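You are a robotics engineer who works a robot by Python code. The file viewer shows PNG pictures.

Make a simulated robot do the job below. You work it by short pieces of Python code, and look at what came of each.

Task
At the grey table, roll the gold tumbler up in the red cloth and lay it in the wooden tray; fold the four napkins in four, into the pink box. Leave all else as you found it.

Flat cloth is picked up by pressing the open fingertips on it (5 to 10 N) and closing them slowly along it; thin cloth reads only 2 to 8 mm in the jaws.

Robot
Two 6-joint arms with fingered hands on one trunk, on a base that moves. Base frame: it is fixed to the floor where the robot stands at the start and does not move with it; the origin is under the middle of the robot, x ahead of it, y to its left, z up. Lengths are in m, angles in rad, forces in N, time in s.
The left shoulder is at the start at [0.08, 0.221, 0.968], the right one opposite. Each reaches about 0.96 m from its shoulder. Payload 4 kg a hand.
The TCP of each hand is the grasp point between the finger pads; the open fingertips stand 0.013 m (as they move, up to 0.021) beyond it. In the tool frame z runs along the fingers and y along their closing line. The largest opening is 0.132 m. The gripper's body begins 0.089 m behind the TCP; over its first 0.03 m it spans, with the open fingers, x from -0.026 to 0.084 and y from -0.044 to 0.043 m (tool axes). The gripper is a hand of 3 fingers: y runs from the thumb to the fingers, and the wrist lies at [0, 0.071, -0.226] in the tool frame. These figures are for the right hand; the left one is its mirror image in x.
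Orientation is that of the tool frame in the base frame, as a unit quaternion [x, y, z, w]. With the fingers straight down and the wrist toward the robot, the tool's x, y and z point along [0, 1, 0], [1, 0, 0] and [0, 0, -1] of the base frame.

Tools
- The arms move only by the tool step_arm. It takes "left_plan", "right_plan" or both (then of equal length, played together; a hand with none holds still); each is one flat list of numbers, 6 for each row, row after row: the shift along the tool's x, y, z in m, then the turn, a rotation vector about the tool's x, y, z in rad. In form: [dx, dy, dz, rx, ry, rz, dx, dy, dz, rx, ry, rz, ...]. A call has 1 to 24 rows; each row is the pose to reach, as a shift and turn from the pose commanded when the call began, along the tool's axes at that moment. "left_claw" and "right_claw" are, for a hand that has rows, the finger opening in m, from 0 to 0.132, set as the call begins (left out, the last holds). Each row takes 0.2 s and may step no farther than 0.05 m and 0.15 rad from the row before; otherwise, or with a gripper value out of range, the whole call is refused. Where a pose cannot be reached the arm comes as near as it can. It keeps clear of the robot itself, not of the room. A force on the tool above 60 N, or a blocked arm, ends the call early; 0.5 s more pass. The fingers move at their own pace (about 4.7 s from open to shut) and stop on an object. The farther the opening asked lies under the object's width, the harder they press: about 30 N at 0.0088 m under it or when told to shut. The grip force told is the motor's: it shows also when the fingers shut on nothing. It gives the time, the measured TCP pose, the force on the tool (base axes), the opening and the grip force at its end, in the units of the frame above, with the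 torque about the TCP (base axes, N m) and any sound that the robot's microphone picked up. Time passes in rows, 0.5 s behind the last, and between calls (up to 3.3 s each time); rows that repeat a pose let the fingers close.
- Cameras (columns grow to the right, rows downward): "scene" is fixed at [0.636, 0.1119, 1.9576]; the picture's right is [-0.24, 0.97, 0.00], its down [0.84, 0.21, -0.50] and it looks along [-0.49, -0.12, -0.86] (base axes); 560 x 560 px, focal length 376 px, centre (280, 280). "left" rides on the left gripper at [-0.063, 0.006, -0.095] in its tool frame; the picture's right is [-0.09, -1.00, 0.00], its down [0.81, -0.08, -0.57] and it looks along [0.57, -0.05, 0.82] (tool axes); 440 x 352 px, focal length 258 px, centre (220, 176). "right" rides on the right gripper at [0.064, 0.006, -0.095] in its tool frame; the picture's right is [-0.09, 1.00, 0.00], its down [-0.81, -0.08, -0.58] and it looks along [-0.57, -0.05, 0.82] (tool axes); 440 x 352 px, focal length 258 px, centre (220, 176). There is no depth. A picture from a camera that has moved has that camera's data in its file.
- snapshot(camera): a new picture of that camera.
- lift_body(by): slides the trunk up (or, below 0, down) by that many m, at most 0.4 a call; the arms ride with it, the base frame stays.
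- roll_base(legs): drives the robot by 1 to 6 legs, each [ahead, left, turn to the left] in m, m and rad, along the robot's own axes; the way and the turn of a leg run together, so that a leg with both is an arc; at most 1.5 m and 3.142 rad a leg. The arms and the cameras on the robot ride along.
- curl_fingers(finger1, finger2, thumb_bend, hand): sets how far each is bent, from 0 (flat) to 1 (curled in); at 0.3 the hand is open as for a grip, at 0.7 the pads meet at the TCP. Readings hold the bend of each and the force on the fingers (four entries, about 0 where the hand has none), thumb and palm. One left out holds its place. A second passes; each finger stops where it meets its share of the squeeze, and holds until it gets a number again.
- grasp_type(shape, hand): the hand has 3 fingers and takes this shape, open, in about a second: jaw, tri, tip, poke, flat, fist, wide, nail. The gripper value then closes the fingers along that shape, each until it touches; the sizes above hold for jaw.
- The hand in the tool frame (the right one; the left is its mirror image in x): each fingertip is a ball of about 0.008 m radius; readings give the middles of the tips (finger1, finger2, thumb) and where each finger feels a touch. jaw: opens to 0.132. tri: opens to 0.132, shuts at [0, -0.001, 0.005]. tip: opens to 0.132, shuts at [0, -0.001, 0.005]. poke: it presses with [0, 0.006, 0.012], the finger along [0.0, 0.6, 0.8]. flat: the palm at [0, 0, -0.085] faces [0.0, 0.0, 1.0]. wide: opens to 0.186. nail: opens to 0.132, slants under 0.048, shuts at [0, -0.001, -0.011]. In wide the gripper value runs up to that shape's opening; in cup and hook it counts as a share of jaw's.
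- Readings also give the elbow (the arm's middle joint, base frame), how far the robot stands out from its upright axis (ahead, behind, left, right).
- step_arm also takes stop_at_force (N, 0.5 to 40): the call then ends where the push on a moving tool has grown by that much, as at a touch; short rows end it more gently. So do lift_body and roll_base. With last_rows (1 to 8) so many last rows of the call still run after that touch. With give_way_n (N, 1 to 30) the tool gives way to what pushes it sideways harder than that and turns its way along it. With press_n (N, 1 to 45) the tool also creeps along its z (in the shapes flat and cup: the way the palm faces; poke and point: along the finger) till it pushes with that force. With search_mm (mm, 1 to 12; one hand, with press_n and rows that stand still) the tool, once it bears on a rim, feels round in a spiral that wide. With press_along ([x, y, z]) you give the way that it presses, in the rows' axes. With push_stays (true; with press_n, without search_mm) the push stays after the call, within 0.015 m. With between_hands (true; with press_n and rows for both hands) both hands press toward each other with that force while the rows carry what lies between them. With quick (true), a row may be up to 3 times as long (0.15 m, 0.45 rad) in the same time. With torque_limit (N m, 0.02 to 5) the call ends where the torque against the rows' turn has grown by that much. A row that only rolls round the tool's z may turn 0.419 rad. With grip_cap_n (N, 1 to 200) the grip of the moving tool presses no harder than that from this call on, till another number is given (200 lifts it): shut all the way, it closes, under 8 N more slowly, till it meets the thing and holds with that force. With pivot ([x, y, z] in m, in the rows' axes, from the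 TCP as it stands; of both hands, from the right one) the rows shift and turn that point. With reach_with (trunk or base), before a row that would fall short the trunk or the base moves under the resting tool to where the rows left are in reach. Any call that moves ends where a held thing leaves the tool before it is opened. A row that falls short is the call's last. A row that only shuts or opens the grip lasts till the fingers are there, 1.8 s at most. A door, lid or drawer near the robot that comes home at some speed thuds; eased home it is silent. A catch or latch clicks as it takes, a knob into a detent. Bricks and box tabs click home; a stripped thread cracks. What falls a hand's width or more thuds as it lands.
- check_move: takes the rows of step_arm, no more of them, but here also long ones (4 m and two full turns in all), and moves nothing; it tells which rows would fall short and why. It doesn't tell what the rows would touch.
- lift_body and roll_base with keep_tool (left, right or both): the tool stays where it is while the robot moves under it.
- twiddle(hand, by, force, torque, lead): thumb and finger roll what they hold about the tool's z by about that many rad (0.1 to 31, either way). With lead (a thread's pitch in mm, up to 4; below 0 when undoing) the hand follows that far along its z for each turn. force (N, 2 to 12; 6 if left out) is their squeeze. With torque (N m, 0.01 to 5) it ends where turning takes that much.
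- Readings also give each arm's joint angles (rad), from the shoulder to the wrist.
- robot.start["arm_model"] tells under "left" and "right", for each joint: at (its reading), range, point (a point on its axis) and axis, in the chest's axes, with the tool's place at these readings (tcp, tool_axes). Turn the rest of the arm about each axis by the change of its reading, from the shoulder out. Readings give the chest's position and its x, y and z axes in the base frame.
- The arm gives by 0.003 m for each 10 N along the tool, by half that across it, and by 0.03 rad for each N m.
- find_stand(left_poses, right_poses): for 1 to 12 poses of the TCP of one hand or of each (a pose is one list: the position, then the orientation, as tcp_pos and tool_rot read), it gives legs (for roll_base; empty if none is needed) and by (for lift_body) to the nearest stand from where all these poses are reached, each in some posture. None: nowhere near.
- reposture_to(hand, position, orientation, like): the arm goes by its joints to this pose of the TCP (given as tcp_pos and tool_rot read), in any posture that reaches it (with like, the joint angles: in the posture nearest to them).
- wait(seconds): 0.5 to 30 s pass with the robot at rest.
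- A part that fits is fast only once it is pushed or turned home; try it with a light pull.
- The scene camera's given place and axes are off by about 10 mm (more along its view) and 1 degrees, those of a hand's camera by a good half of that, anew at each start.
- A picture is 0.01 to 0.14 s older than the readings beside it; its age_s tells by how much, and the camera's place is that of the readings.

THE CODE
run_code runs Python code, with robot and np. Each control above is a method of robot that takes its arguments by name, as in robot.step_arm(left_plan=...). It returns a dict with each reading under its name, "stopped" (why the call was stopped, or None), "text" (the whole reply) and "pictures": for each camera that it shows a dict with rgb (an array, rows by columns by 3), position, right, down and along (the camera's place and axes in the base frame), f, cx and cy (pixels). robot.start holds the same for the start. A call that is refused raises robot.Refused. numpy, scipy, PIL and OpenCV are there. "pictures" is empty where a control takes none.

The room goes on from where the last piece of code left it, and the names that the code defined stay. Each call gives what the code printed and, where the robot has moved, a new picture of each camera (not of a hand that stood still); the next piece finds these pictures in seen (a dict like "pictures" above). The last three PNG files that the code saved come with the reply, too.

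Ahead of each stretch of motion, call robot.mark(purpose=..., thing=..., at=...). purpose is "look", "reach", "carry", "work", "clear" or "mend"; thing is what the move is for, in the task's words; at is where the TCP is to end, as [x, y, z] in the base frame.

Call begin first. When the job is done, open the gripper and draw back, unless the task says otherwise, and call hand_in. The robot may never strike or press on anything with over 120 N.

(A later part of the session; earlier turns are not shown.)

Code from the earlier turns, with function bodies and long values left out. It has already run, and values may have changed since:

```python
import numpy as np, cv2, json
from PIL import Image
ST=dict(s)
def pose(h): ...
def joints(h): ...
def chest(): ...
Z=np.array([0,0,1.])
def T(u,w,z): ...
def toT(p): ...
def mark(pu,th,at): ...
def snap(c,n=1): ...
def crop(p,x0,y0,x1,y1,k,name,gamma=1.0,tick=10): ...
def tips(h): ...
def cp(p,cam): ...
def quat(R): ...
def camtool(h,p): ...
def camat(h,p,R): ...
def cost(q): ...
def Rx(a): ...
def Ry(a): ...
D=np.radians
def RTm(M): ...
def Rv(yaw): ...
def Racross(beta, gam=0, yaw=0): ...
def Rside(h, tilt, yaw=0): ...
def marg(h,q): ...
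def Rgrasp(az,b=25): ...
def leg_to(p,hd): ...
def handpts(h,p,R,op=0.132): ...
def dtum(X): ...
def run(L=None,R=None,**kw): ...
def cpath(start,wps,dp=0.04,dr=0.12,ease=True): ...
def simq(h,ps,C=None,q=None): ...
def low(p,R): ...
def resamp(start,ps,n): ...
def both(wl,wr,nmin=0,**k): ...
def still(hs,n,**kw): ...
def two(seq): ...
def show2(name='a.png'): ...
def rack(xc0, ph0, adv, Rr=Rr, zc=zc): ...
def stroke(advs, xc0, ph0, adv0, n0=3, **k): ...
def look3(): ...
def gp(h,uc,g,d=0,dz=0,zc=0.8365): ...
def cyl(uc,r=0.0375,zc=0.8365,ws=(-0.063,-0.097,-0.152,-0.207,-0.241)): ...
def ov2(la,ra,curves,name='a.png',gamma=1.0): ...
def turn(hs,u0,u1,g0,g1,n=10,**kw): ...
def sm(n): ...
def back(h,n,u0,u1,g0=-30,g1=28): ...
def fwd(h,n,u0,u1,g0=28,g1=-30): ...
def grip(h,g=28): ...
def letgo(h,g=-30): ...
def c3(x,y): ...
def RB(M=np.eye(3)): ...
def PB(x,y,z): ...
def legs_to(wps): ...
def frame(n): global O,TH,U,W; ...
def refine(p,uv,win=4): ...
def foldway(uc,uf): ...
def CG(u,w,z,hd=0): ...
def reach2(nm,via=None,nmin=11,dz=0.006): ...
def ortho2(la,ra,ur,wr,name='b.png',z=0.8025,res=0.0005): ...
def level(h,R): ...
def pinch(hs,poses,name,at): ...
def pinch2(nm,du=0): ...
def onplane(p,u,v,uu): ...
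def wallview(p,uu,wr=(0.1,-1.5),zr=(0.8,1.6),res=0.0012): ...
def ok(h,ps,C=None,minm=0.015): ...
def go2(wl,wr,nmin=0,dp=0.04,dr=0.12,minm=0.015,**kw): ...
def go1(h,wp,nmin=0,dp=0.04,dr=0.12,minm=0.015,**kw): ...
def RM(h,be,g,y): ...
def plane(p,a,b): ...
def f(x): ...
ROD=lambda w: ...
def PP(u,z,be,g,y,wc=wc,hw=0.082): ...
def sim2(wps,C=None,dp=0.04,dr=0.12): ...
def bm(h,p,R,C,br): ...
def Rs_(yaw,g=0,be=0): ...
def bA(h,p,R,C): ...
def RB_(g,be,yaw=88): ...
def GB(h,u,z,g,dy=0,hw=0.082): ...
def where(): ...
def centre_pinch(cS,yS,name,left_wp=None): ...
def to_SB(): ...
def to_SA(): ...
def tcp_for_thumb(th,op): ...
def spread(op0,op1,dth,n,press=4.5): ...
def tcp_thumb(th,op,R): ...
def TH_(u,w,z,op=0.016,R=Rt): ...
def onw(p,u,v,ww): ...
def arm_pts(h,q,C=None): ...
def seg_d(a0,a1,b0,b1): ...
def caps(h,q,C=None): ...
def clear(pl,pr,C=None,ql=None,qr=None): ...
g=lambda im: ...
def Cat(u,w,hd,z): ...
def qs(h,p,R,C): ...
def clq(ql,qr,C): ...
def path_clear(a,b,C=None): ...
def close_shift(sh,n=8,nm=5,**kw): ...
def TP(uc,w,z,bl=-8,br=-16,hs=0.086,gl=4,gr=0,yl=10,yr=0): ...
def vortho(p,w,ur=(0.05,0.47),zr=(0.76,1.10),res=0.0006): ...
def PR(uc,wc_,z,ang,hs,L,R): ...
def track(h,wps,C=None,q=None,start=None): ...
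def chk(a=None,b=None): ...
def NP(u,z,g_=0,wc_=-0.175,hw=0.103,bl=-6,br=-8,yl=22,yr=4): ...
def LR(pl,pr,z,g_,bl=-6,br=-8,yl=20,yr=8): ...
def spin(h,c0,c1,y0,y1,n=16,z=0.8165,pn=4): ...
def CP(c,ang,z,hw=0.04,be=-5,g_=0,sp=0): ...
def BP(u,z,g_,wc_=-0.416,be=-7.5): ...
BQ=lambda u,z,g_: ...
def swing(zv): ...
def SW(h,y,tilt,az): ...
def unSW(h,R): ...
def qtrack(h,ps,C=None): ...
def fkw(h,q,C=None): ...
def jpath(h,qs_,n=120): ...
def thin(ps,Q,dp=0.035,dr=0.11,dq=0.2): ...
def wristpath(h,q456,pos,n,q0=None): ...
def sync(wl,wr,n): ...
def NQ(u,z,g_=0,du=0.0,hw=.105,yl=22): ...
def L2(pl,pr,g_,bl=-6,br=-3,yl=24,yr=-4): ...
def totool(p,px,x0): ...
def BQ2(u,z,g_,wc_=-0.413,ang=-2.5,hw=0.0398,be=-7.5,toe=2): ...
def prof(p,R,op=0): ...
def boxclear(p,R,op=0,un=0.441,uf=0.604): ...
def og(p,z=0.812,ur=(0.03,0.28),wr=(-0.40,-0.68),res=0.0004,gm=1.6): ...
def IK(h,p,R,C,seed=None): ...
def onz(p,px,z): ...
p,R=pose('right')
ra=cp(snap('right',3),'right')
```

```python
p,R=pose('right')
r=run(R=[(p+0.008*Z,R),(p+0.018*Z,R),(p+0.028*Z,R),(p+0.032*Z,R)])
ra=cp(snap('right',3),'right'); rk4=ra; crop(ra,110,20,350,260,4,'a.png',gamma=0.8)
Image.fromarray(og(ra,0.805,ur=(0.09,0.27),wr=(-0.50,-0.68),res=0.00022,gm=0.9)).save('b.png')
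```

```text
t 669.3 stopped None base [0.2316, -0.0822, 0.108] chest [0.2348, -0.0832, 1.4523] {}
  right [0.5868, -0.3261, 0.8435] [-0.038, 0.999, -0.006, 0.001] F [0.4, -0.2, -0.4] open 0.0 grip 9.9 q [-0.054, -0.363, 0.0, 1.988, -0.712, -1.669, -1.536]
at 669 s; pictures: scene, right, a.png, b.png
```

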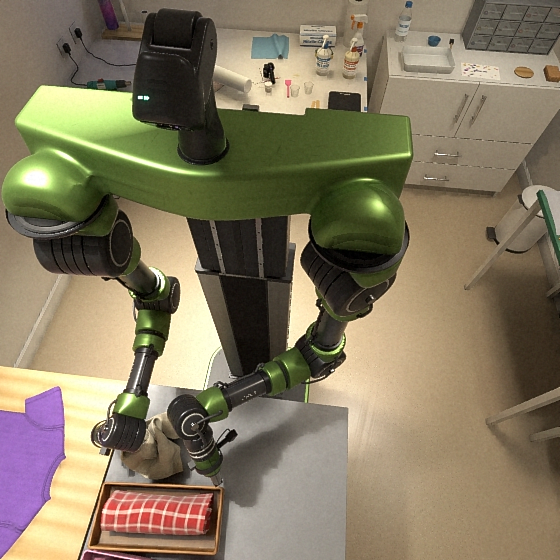

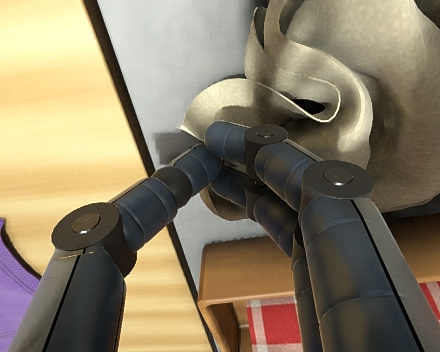

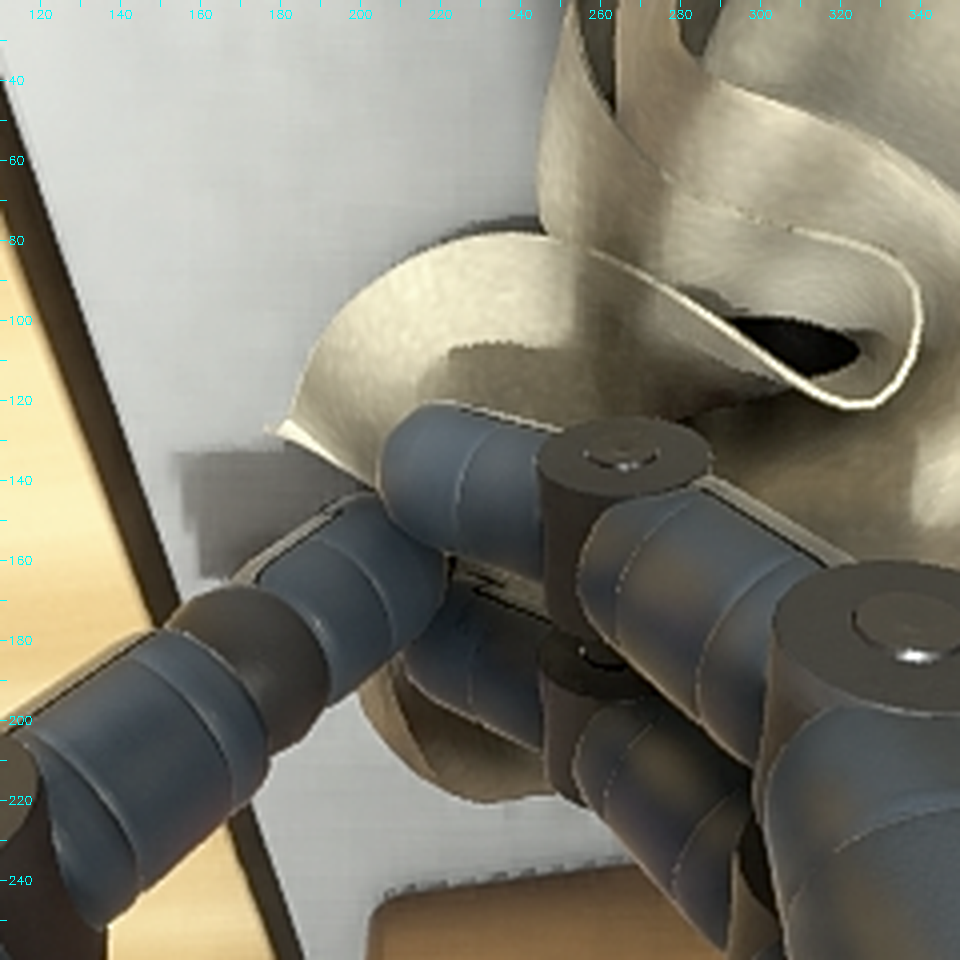

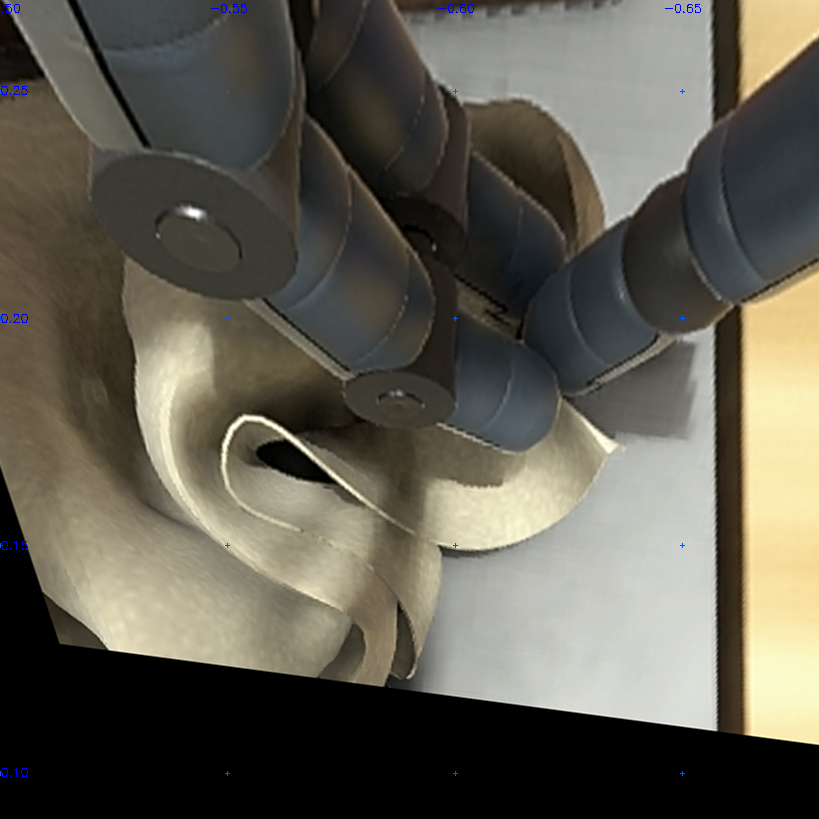

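```python
mark('mend','cream napkin',T(0.175,-0.618,0.845))
a=cpath(pose('right'),[(T(0.178,-0.620,0.848),RM('right',0,0,112))],dp=0.012,dr=0.1)
print(path_clear([pose('left')]*len(a),a)); t=chk(None,a)
if ok('right',a) and 'every row' in t:
    r=run(R=a,right_claw=0.04)
    ra=cp(snap('right',4),'right'); rk5=ra; crop(ra,130,20,370,260,4,'a.png',gamma=0.8)
    Image.fromarray(og(ra,0.805,ur=(0.09,0.27),wr=(-0.50,-0.68),res=0.00022,gm=0.9)).save('b.png')
```

```text
[0.058 0.063 0.069 0.072]
every row is in reach
right fingertips at the last pose, as now bent (base frame): [[0.58, -0.324, 0.843], [0.603, -0.331, 0.842], [0.589, -0.338, 0.843]]
right n 4 err 0.0000 margin 0.13 maxdq 0.06 qend [ 0.   -0.29  1.94 -0.68 -1.88 -1.33]
t 670.5 stopped None base [0.2316, -0.0823, 0.108] chest [0.2348, -0.0832, 1.4523] {}
  right [0.59, -0.3319, 0.8482] [0.132, 0.991, -0.001, -0.001] F [0.0, -0.5, -0.1] open 0.0403 grip 0.1 q [0.0, -0.293, 0.0, 1.95, -0.681, -1.878, -1.333]
at 671 s; pictures: scene, right, a.png, b.png
```

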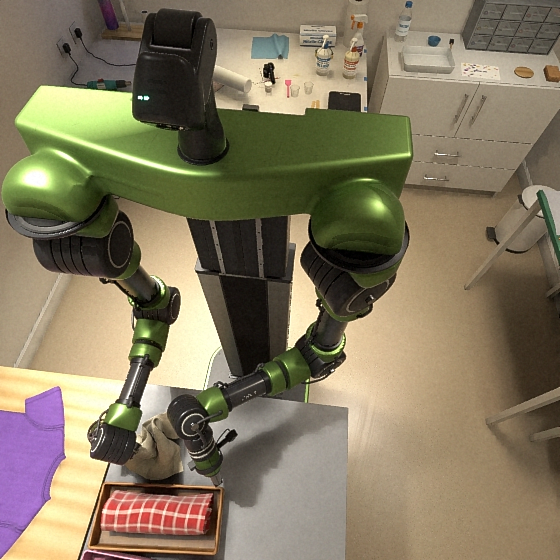

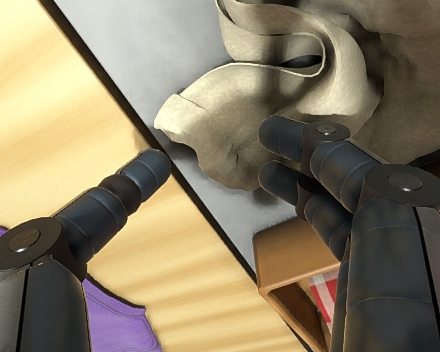

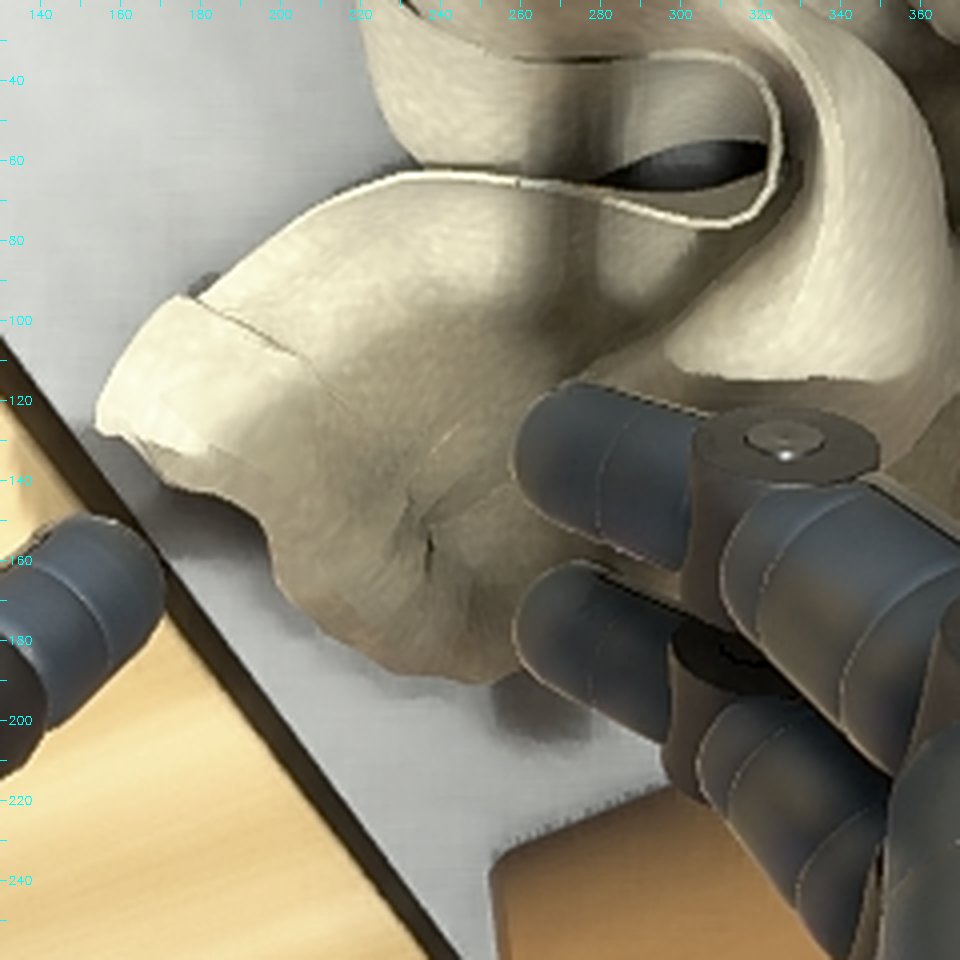

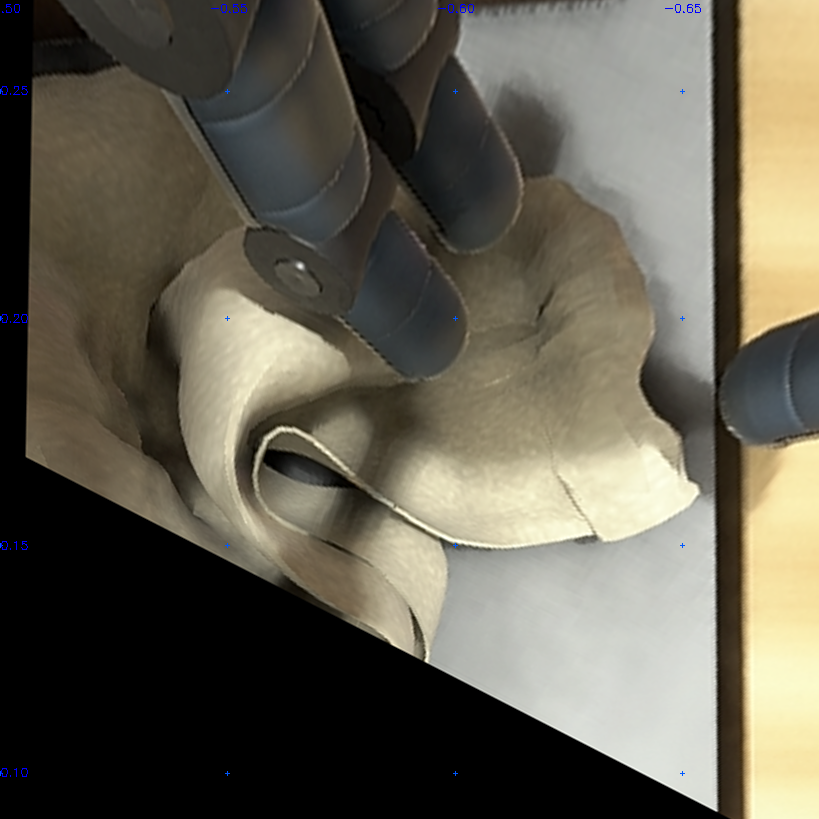

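```python
Rk=level('right',RM('right',0,0,110))@Rx(0.018)
th=np.array([0.169,-0.6385]); dv=np.array([np.cos(D(70)),np.sin(D(70))]); c_=th+0.024*dv
a=cpath(pose('right'),[(T(*c_,0.834),Rk),(T(*c_,0.8175),Rk)],dp=0.012,dr=0.1)
t=chk(None,a)
if ok('right',a) and 'every row' in t:
    r=run(R=a,right_claw=0.03)
    r=still(['right'],4,press_n=8); print(toT(tips('right')).round(4).tolist(),ST['right_finger forces'],ST['right_touch'])
    ra=cp(snap('right',3),'right'); rk6=ra; crop(ra,110,60,330,260,5,'a.png',gamma=0.8)
```

```text
every row is in reach
right fingertips at the last pose, as now bent (base frame): [[0.584, -0.298, 0.812], [0.608, -0.303, 0.813], [0.583, -0.356, 0.814]]
right n 4 err 0.0000 margin 0.15 maxdq 0.03 qend [-0.02 -0.29  1.86 -0.67 -1.8  -1.28]
t 671.8 stopped None base [0.2316, -0.0822, 0.108] chest [0.2348, -0.0832, 1.4523] {}
  right [0.5891, -0.3277, 0.8179] [0.117, 0.993, 0.001, 0.001] F [0.6, -0.8, 0.2] open 0.0291 grip 0.1 q [-0.017, -0.297, 0.0, 1.866, -0.665, -1.798, -1.285]
t 672.8 stopped None base [0.2316, -0.0823, 0.108] chest [0.2336, -0.0826, 1.4524] {}
  right [0.5894, -0.3279, 0.8148] [0.117, 0.993, -0.001, 0.003] F [-0.4, -0.4, 8.7] open 0.0294 grip 0.1 q [-0.017, -0.293, 0.0, 1.852, -0.665, -1.789, -1.278]
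[[0.173, -0.5914, 0.8093], [0.1962, -0.5985, 0.8099], [0.1692, -0.6387, 0.8106]] [0.0, 0.0, 0.0, 0.1, 0.1, 0.0] [None, None, [0.0021, -0.0047, 0.0122]]
at 673 s; pictures: scene, right, a.png
```

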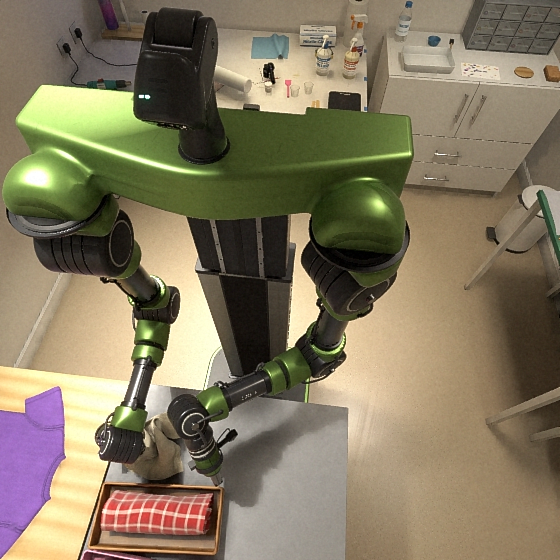

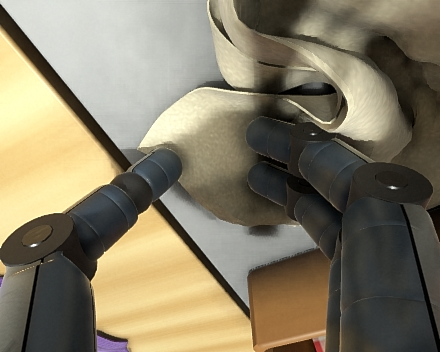

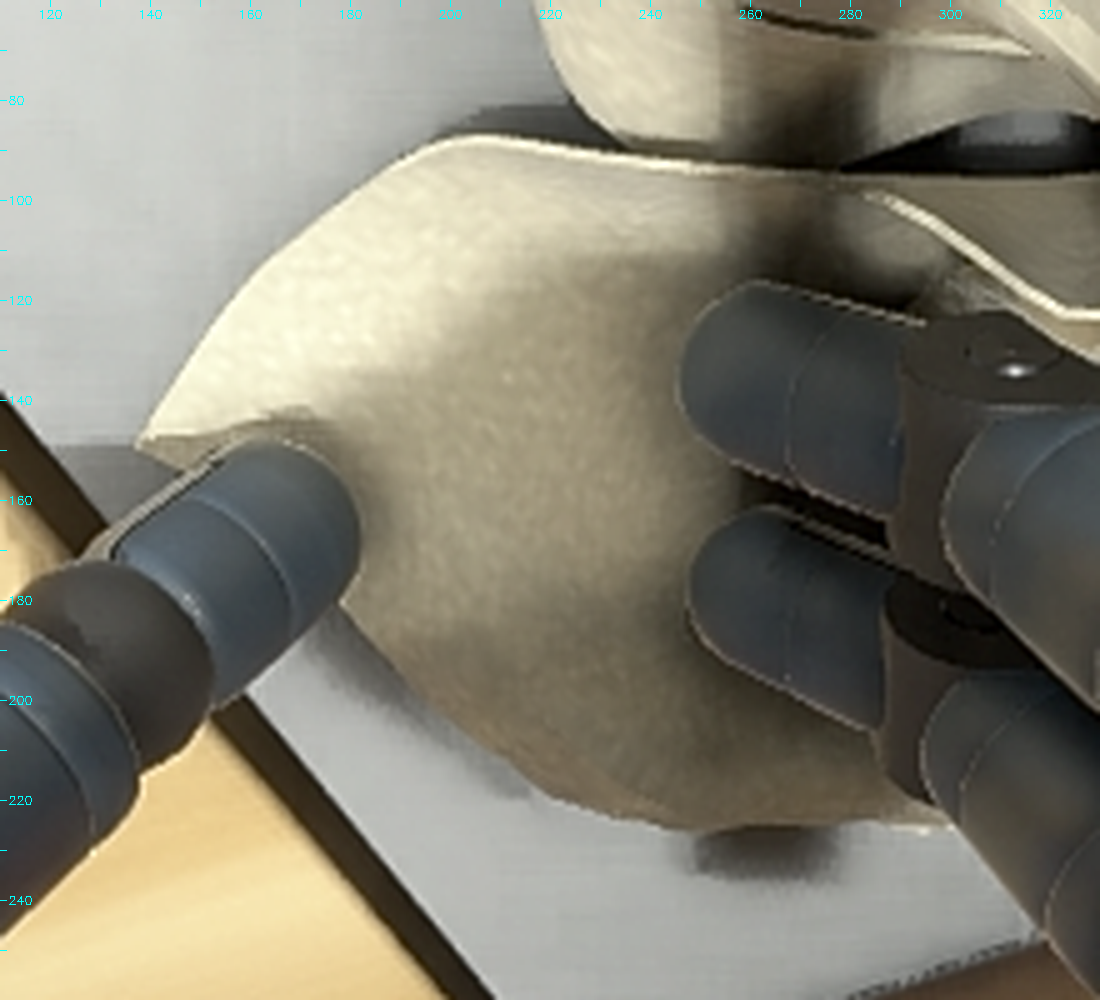

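```python
ks=[k for k in ST if 'torq' in k.lower()]; print(ks,[ST[k] for k in ks])
k=[k for k in ks if 'right' in k][0]
Rr=pose('right')[1]; print('tool torque',(Rr.T@np.array(ST[k])).round(3),'force',(Rr.T@np.array(ST['right_force'])).round(2))
```

```text
['left_wrist_torque', 'right_wrist_torque'] [[0.1, 0.1, 0.05], [0.0, 0.11, -0.03]]
tool torque [0.026 0.107 0.03 ] force [ 0.24 -0.49 -8.7 ]
at 673 s; pictures: none, as the robot has not moved
```

```python
mark('work','cream napkin',pose('right')[0])
p,R=pose('right')
r=run(R=[(p,R@Rx(-0.008))]*8,press_n=8,right_claw=0.0,grip_cap_n=10)
print(toT(tips('right')).round(4).tolist(),ST['right_finger forces'],ST['right_wrist_torque'])
ra=cp(snap('right',3),'right'); crop(ra,110,60,330,260,5,'b.png',gamma=0.8)
```

```text
t 675.1 stopped None base [0.2316, -0.0822, 0.108] chest [0.2342, -0.0826, 1.4523] {}
  right [0.5903, -0.3276, 0.8151] [0.117, 0.993, 0.002, 0.002] F [0.1, -0.6, 9.7] open 0.0 grip 10.0 q [-0.01, -0.293, 0.0, 1.855, -0.66, -1.787, -1.283]
[[0.1685, -0.6078, 0.8092], [0.1907, -0.6185, 0.8094], [0.1761, -0.6211, 0.81]] [0.0, 0.0, 0.0, 0.0, 0.0, 0.0] [0.1, 0.04, -0.03]
at 675 s; pictures: scene, right, b.png
```

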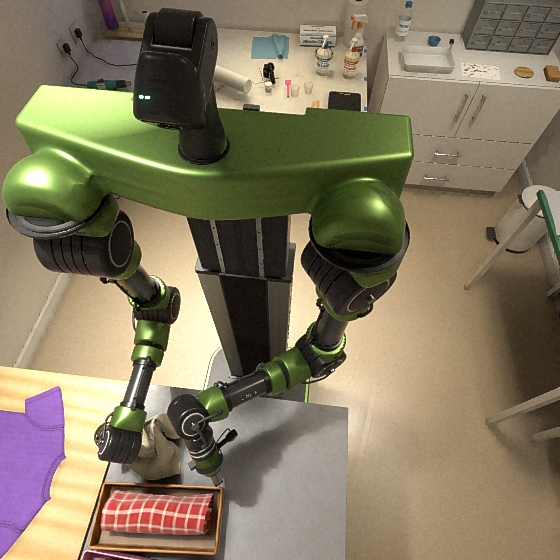

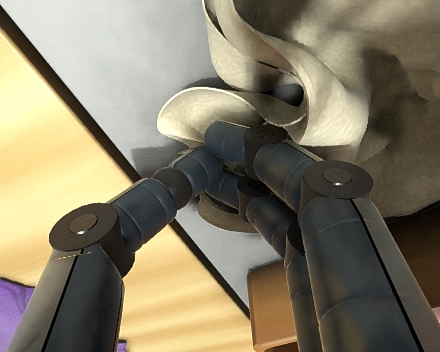

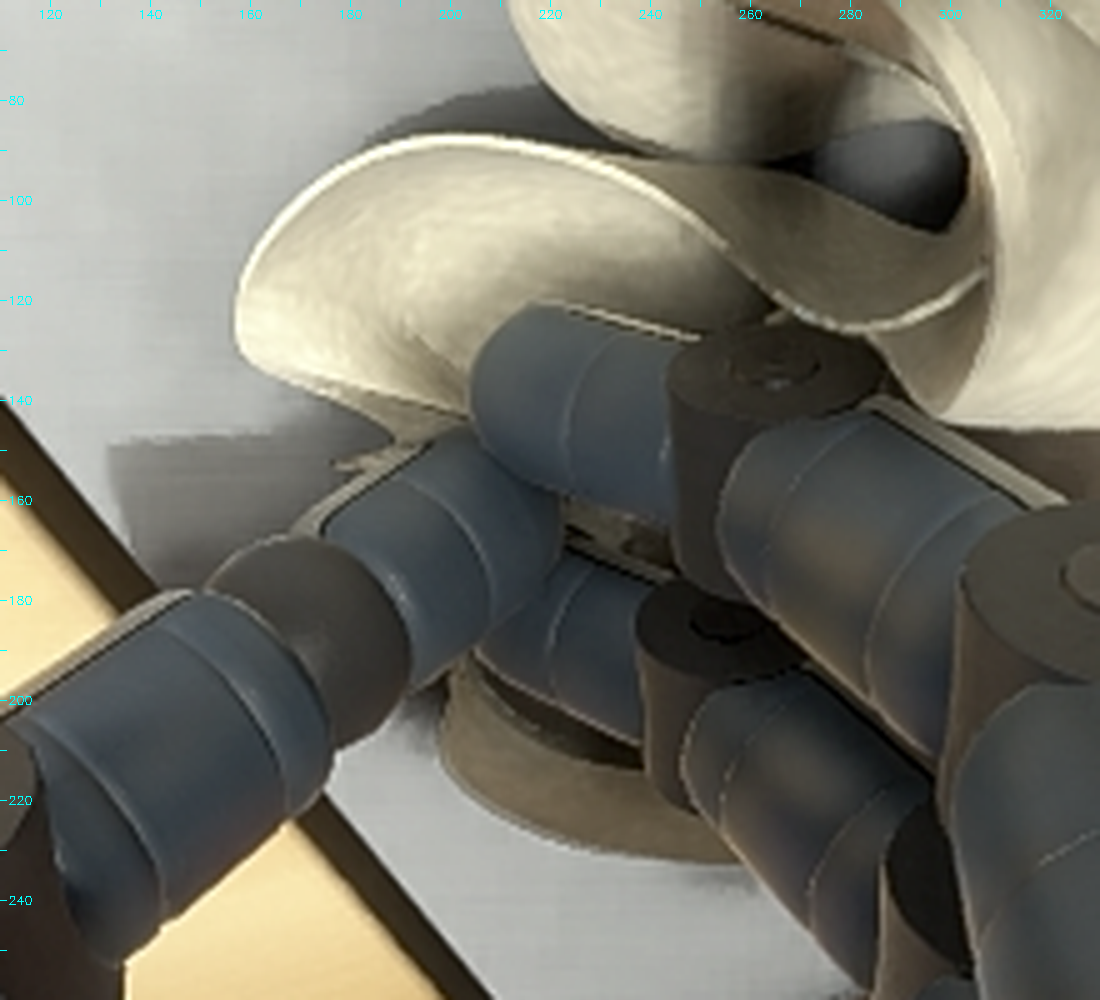

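```python
p,R=pose('right')
r=run(R=[(p+dz*Z,R) for dz in (0.008,0.018,0.03,0.045,0.06,0.066)])
ra=cp(snap('right',3),'right'); rk7=ra; crop(ra,110,0,370,260,4,'a.png',gamma=0.8)
la=cp(snap('left',3),'left'); sc=cp(snap('scene',4),'scene'); crop(sc,80,400,200,490,8,'b.png')
```

```text
t 677.1 stopped None base [0.2316, -0.0822, 0.108] chest [0.2348, -0.0832, 1.4523] {}
  right [0.5897, -0.328, 0.8771] [0.117, 0.993, 0.003, 0.0] F [0.4, -0.5, 0.0] open 0.0 grip 10.3 q [-0.01, -0.298, 0.0, 2.04, -0.693, -1.929, -1.403]
at 677 s; pictures: scene, right, a.png, b.png
```

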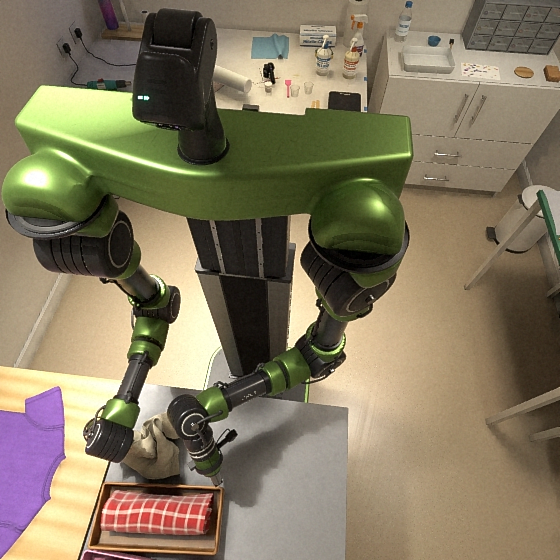

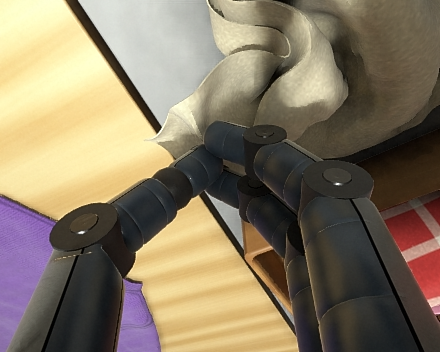

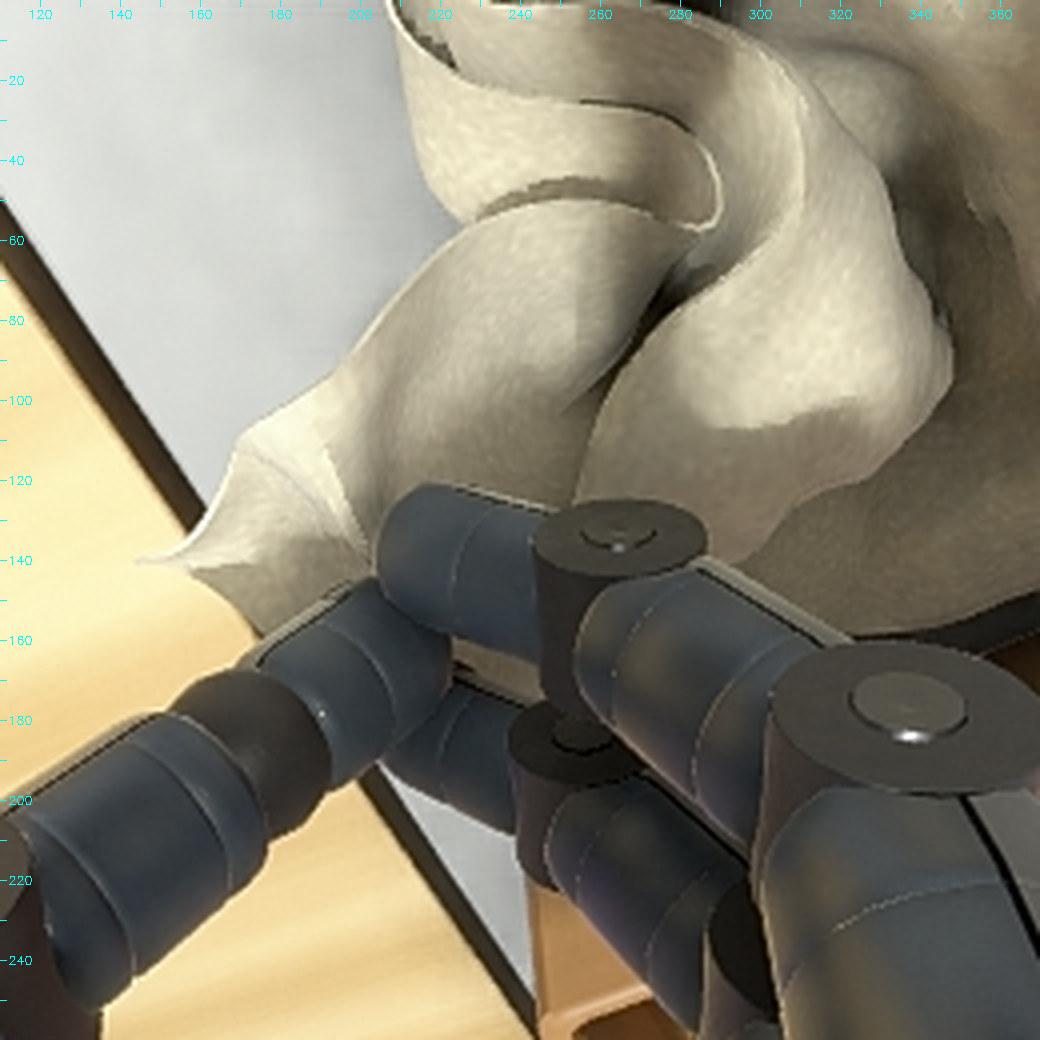

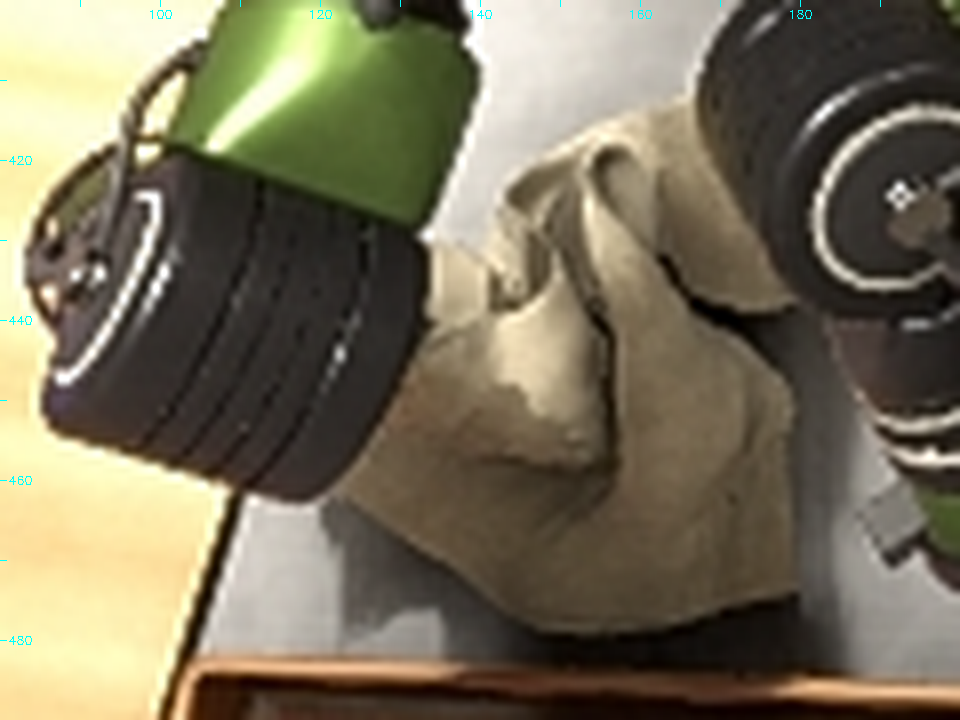

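```python
la=cp(snap('left',4),'left'); sc=cp(snap('scene',4),'scene'); lk2=la
Image.fromarray(g(la['rgb'])).resize((1320,1056),Image.LANCZOS).save('a.png')
Image.fromarray(np.hstack([og(sc,0.807,ur=(0.06,0.29),wr=(-0.40,-0.66),res=0.00035,gm=1.0),og(ra,0.807,ur=(0.06,0.29),wr=(-0.40,-0.66),res=0.00035,gm=0.8)])).save('b.png')
```

```text
at 677 s; pictures: a.png, b.png
```

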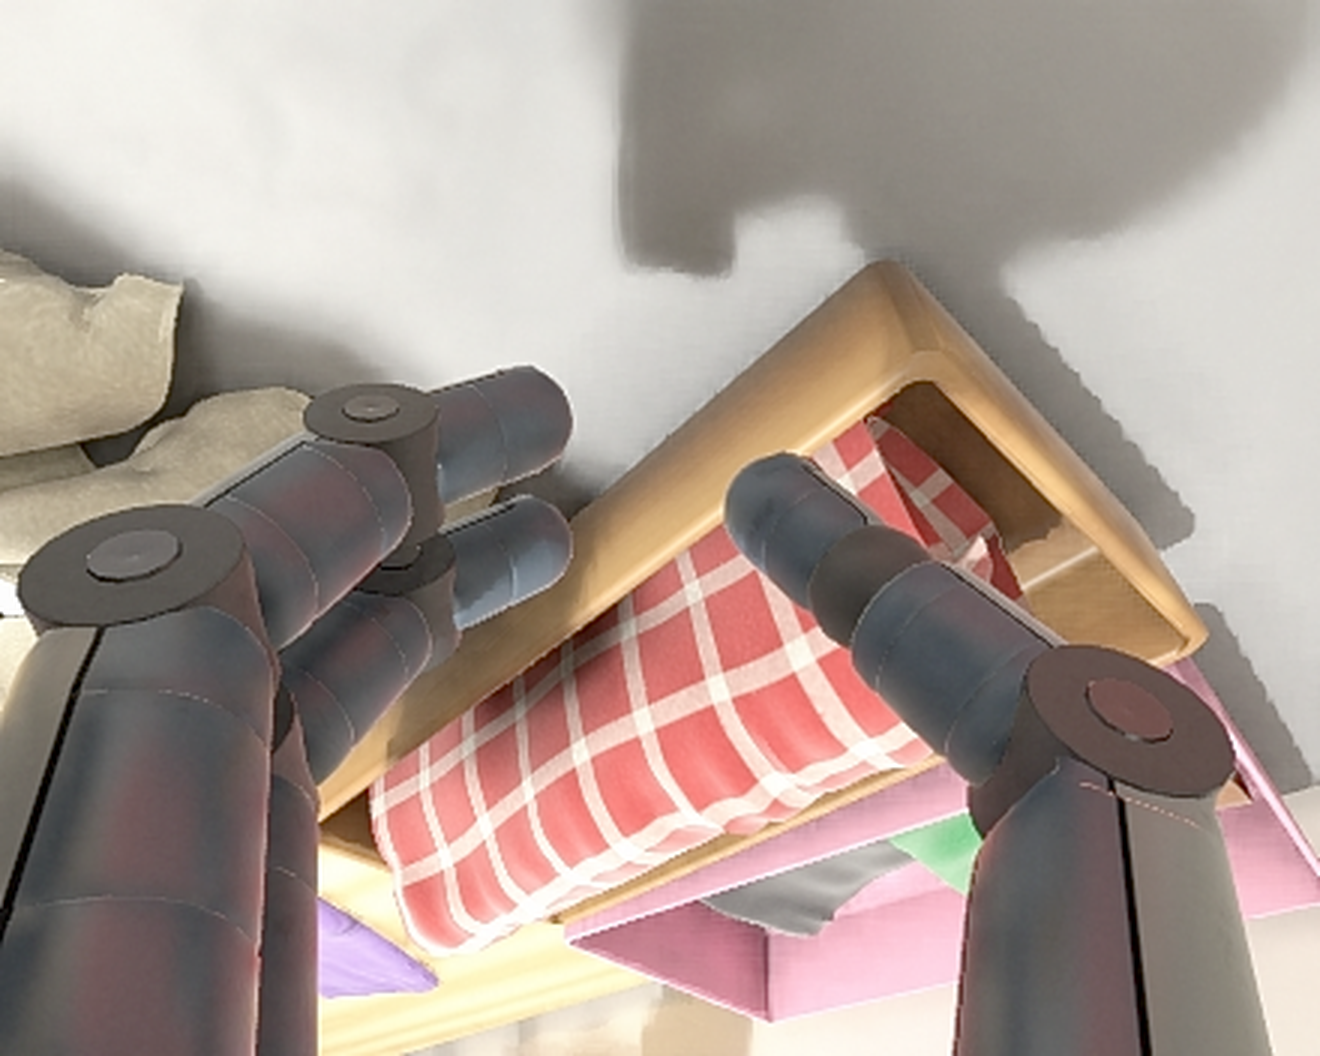

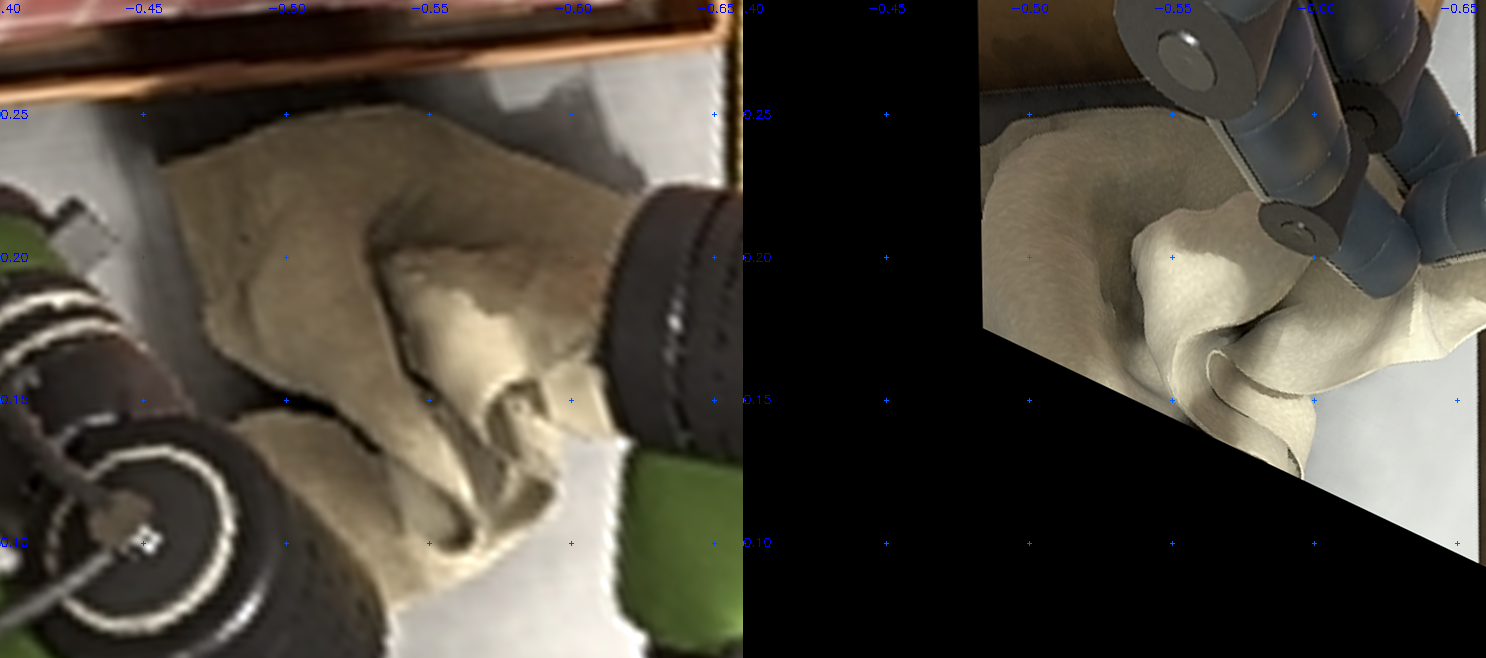

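```python
C=chest()
yK=62; dv=-np.array([np.cos(D(yK)),np.sin(D(yK))]); thK=np.array([0.231,-0.455])+0.013*dv; cK=thK+0.023*dv; print(thK,cK)
ql,ml=IK('left',T(*cK,0.8165),RM('left',0,0,yK),C); print(ql.round(2),ml)
res=[]
for tw in [35,45,55,65,80]:
    for tl in [20,30,40]:
        for az in [50,70,90,110]:
            for pos in [(0.18,-0.635,0.872)]:
                q,m=IK('right',T(*pos),SW('right',tw,tl,az),C,joints('right'))
                if m>0.05: res.append((round(clq(ql,q,C),3),tw,tl,az,m,q.round(2).tolist()))
for x in sorted(res)[::-1][:25]: print(x)
```

```text
[ 0.2249 -0.4665] [ 0.2141 -0.4868]
[-1.05  0.36  1.11 -0.6  -1.84 -1.06] 0.17
(np.float64(0.059), 55, 40, 90, 0.24, [0.71, -0.28, 1.96, 0.31, -1.46, -2.76])
(np.float64(0.058), 65, 40, 70, 0.34, [0.78, -0.4, 2.03, 0.34, -1.27, -2.66])
(np.float64(0.058), 55, 40, 70, 0.13, [0.82, -0.41, 2.02, 0.47, -1.23, -2.88])
(np.float64(0.057), 65, 40, 50, 0.24, [0.83, -0.54, 2.08, 0.45, -0.98, -2.76])
(np.float64(0.056), 65, 40, 90, 0.42, [0.68, -0.27, 1.96, 0.21, -1.51, -2.58])
(np.float64(0.053), 80, 40, 50, 0.46, [0.76, -0.52, 2.1, 0.24, -1.08, -2.38])
(np.float64(0.052), 80, 40, 70, 0.53, [0.72, -0.37, 2.04, 0.18, -1.39, -2.36])
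(np.float64(0.052), 45, 40, 110, 0.14, [0.62, -0.18, 1.89, 0.25, -1.59, -2.86])
(np.float64(0.05), 80, 40, 90, 0.38, [0.63, -0.23, 1.95, 0.07, -1.63, -2.33])
(np.float64(0.048), 45, 30, 90, 0.11, [0.65, -0.35, 2.05, 0.28, -1.31, -2.89])
(np.float64(0.045), 55, 40, 110, 0.31, [0.58, -0.17, 1.89, 0.14, -1.63, -2.69])
(np.float64(0.045), 55, 30, 70, 0.25, [0.67, -0.45, 2.1, 0.25, -1.15, -2.75])
(np.float64(0.044), 55, 30, 90, 0.31, [0.6, -0.34, 2.05, 0.15, -1.36, -2.69])
(np.float64(0.041), 65, 30, 70, 0.46, [0.62, -0.43, 2.1, 0.12, -1.21, -2.52])
(np.float64(0.041), 55, 30, 50, 0.2, [0.69, -0.56, 2.13, 0.3, -0.9, -2.8])
(np.float64(0.041), 45, 30, 110, 0.18, [0.54, -0.27, 2.0, 0.13, -1.47, -2.82])
(np.float64(0.04), 65, 30, 90, 0.51, [0.56, -0.33, 2.05, 0.04, -1.42, -2.5])
(np.float64(0.039), 65, 40, 110, 0.32, [0.55, -0.16, 1.88, 0.04, -1.69, -2.53])
(np.float64(0.037), 65, 30, 50, 0.42, [0.63, -0.55, 2.14, 0.13, -0.96, -2.52])
(np.float64(0.036), 80, 30, 90, 0.45, [0.51, -0.29, 2.03, -0.09, -1.56, -2.24])
(np.float64(0.036), 80, 30, 70, 0.47, [0.57, -0.4, 2.1, -0.03, -1.36, -2.22])
(np.float64(0.033), 55, 30, 110, 0.36, [0.5, -0.25, 2.0, 0.02, -1.52, -2.64])
(np.float64(0.031), 80, 30, 50, 0.42, [0.57, -0.52, 2.15, -0.04, -1.12, -2.17])
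(np.float64(0.029), 80, 40, 110, 0.21, [0.51, -0.12, 1.85, -0.08, -1.8, -2.31])
(np.float64(0.026), 65, 30, 110, 0.42, [0.47, -0.23, 1.98, -0.08, -1.59, -2.47])
at 677 s; pictures: none, as the robot has not moved
```

```python
mark('reach','cream napkin',T(*cK,0.8165))
wr=[(T(0.178,-0.622,0.875),SW('right',82,20,85)),(T(0.18,-0.628,0.872),SW('right',55,34,84))]
wl=[(T(0.21,-0.41,0.895),RM('left',-5,0,50)),(T(cK[0]-0.002,cK[1]+0.002,0.86),RM('left',0,0,yK))]
a,b=sync(wl,wr,12)
print(path_clear(a,b)); t=chk(a,b)
if ok('left',a)&ok('right',b) and 'every row' in t:
    r=run(L=a,R=b,left_claw=0.03)
    la,ra=show2(); la=cp(snap('left',3),'left'); lk3=la
    Image.fromarray(og(la,0.805,ur=(0.12,0.29),wr=(-0.41,-0.58),res=0.0002,gm=0.9)).save('b.png')
```

```text
[0.062 0.063 0.064 0.067 0.068 0.069 0.067 0.065 0.062 0.06  0.057 0.054]
every row is in reach
left fingertips at the last pose, as now bent (base frame): [[0.59, -0.207, 0.855], [0.613, -0.215, 0.855], [0.616, -0.174, 0.856]]
right fingertips at the last pose, as now bent (base frame): [[0.581, -0.341, 0.865], [0.601, -0.329, 0.873], [0.596, -0.34, 0.867]]
left n 12 err 0.0000 margin 0.05 maxdq 0.10 qend [-1.05  0.33  1.28 -0.62 -1.95 -1.14]
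right n 12 err 0.0000 margin 0.16 maxdq 0.13 qend [ 0.66 -0.36  2.05  0.25 -1.33 -2.72]
t 680.1 stopped None base [0.2316, -0.0822, 0.108] chest [0.235, -0.0839, 1.4523] {}
  left [0.6083, -0.1933, 0.8601] [0.982, -0.187, 0.001, 0.0] F [-0.3, -1.0, 0.3] open 0.0302 grip 0.0 q [-1.056, 0.323, 0.0, 1.293, -0.627, -1.958, -1.141]
  right [0.5929, -0.3402, 0.8724] [-0.339, 0.895, 0.272, 0.104] F [-0.1, -2.4, -1.8] open 0.0 grip 10.0 q [0.663, -0.372, 0.0, 2.056, 0.257, -1.321, -2.731]
at 680 s; pictures: scene, right, left, a.png, b.png
```

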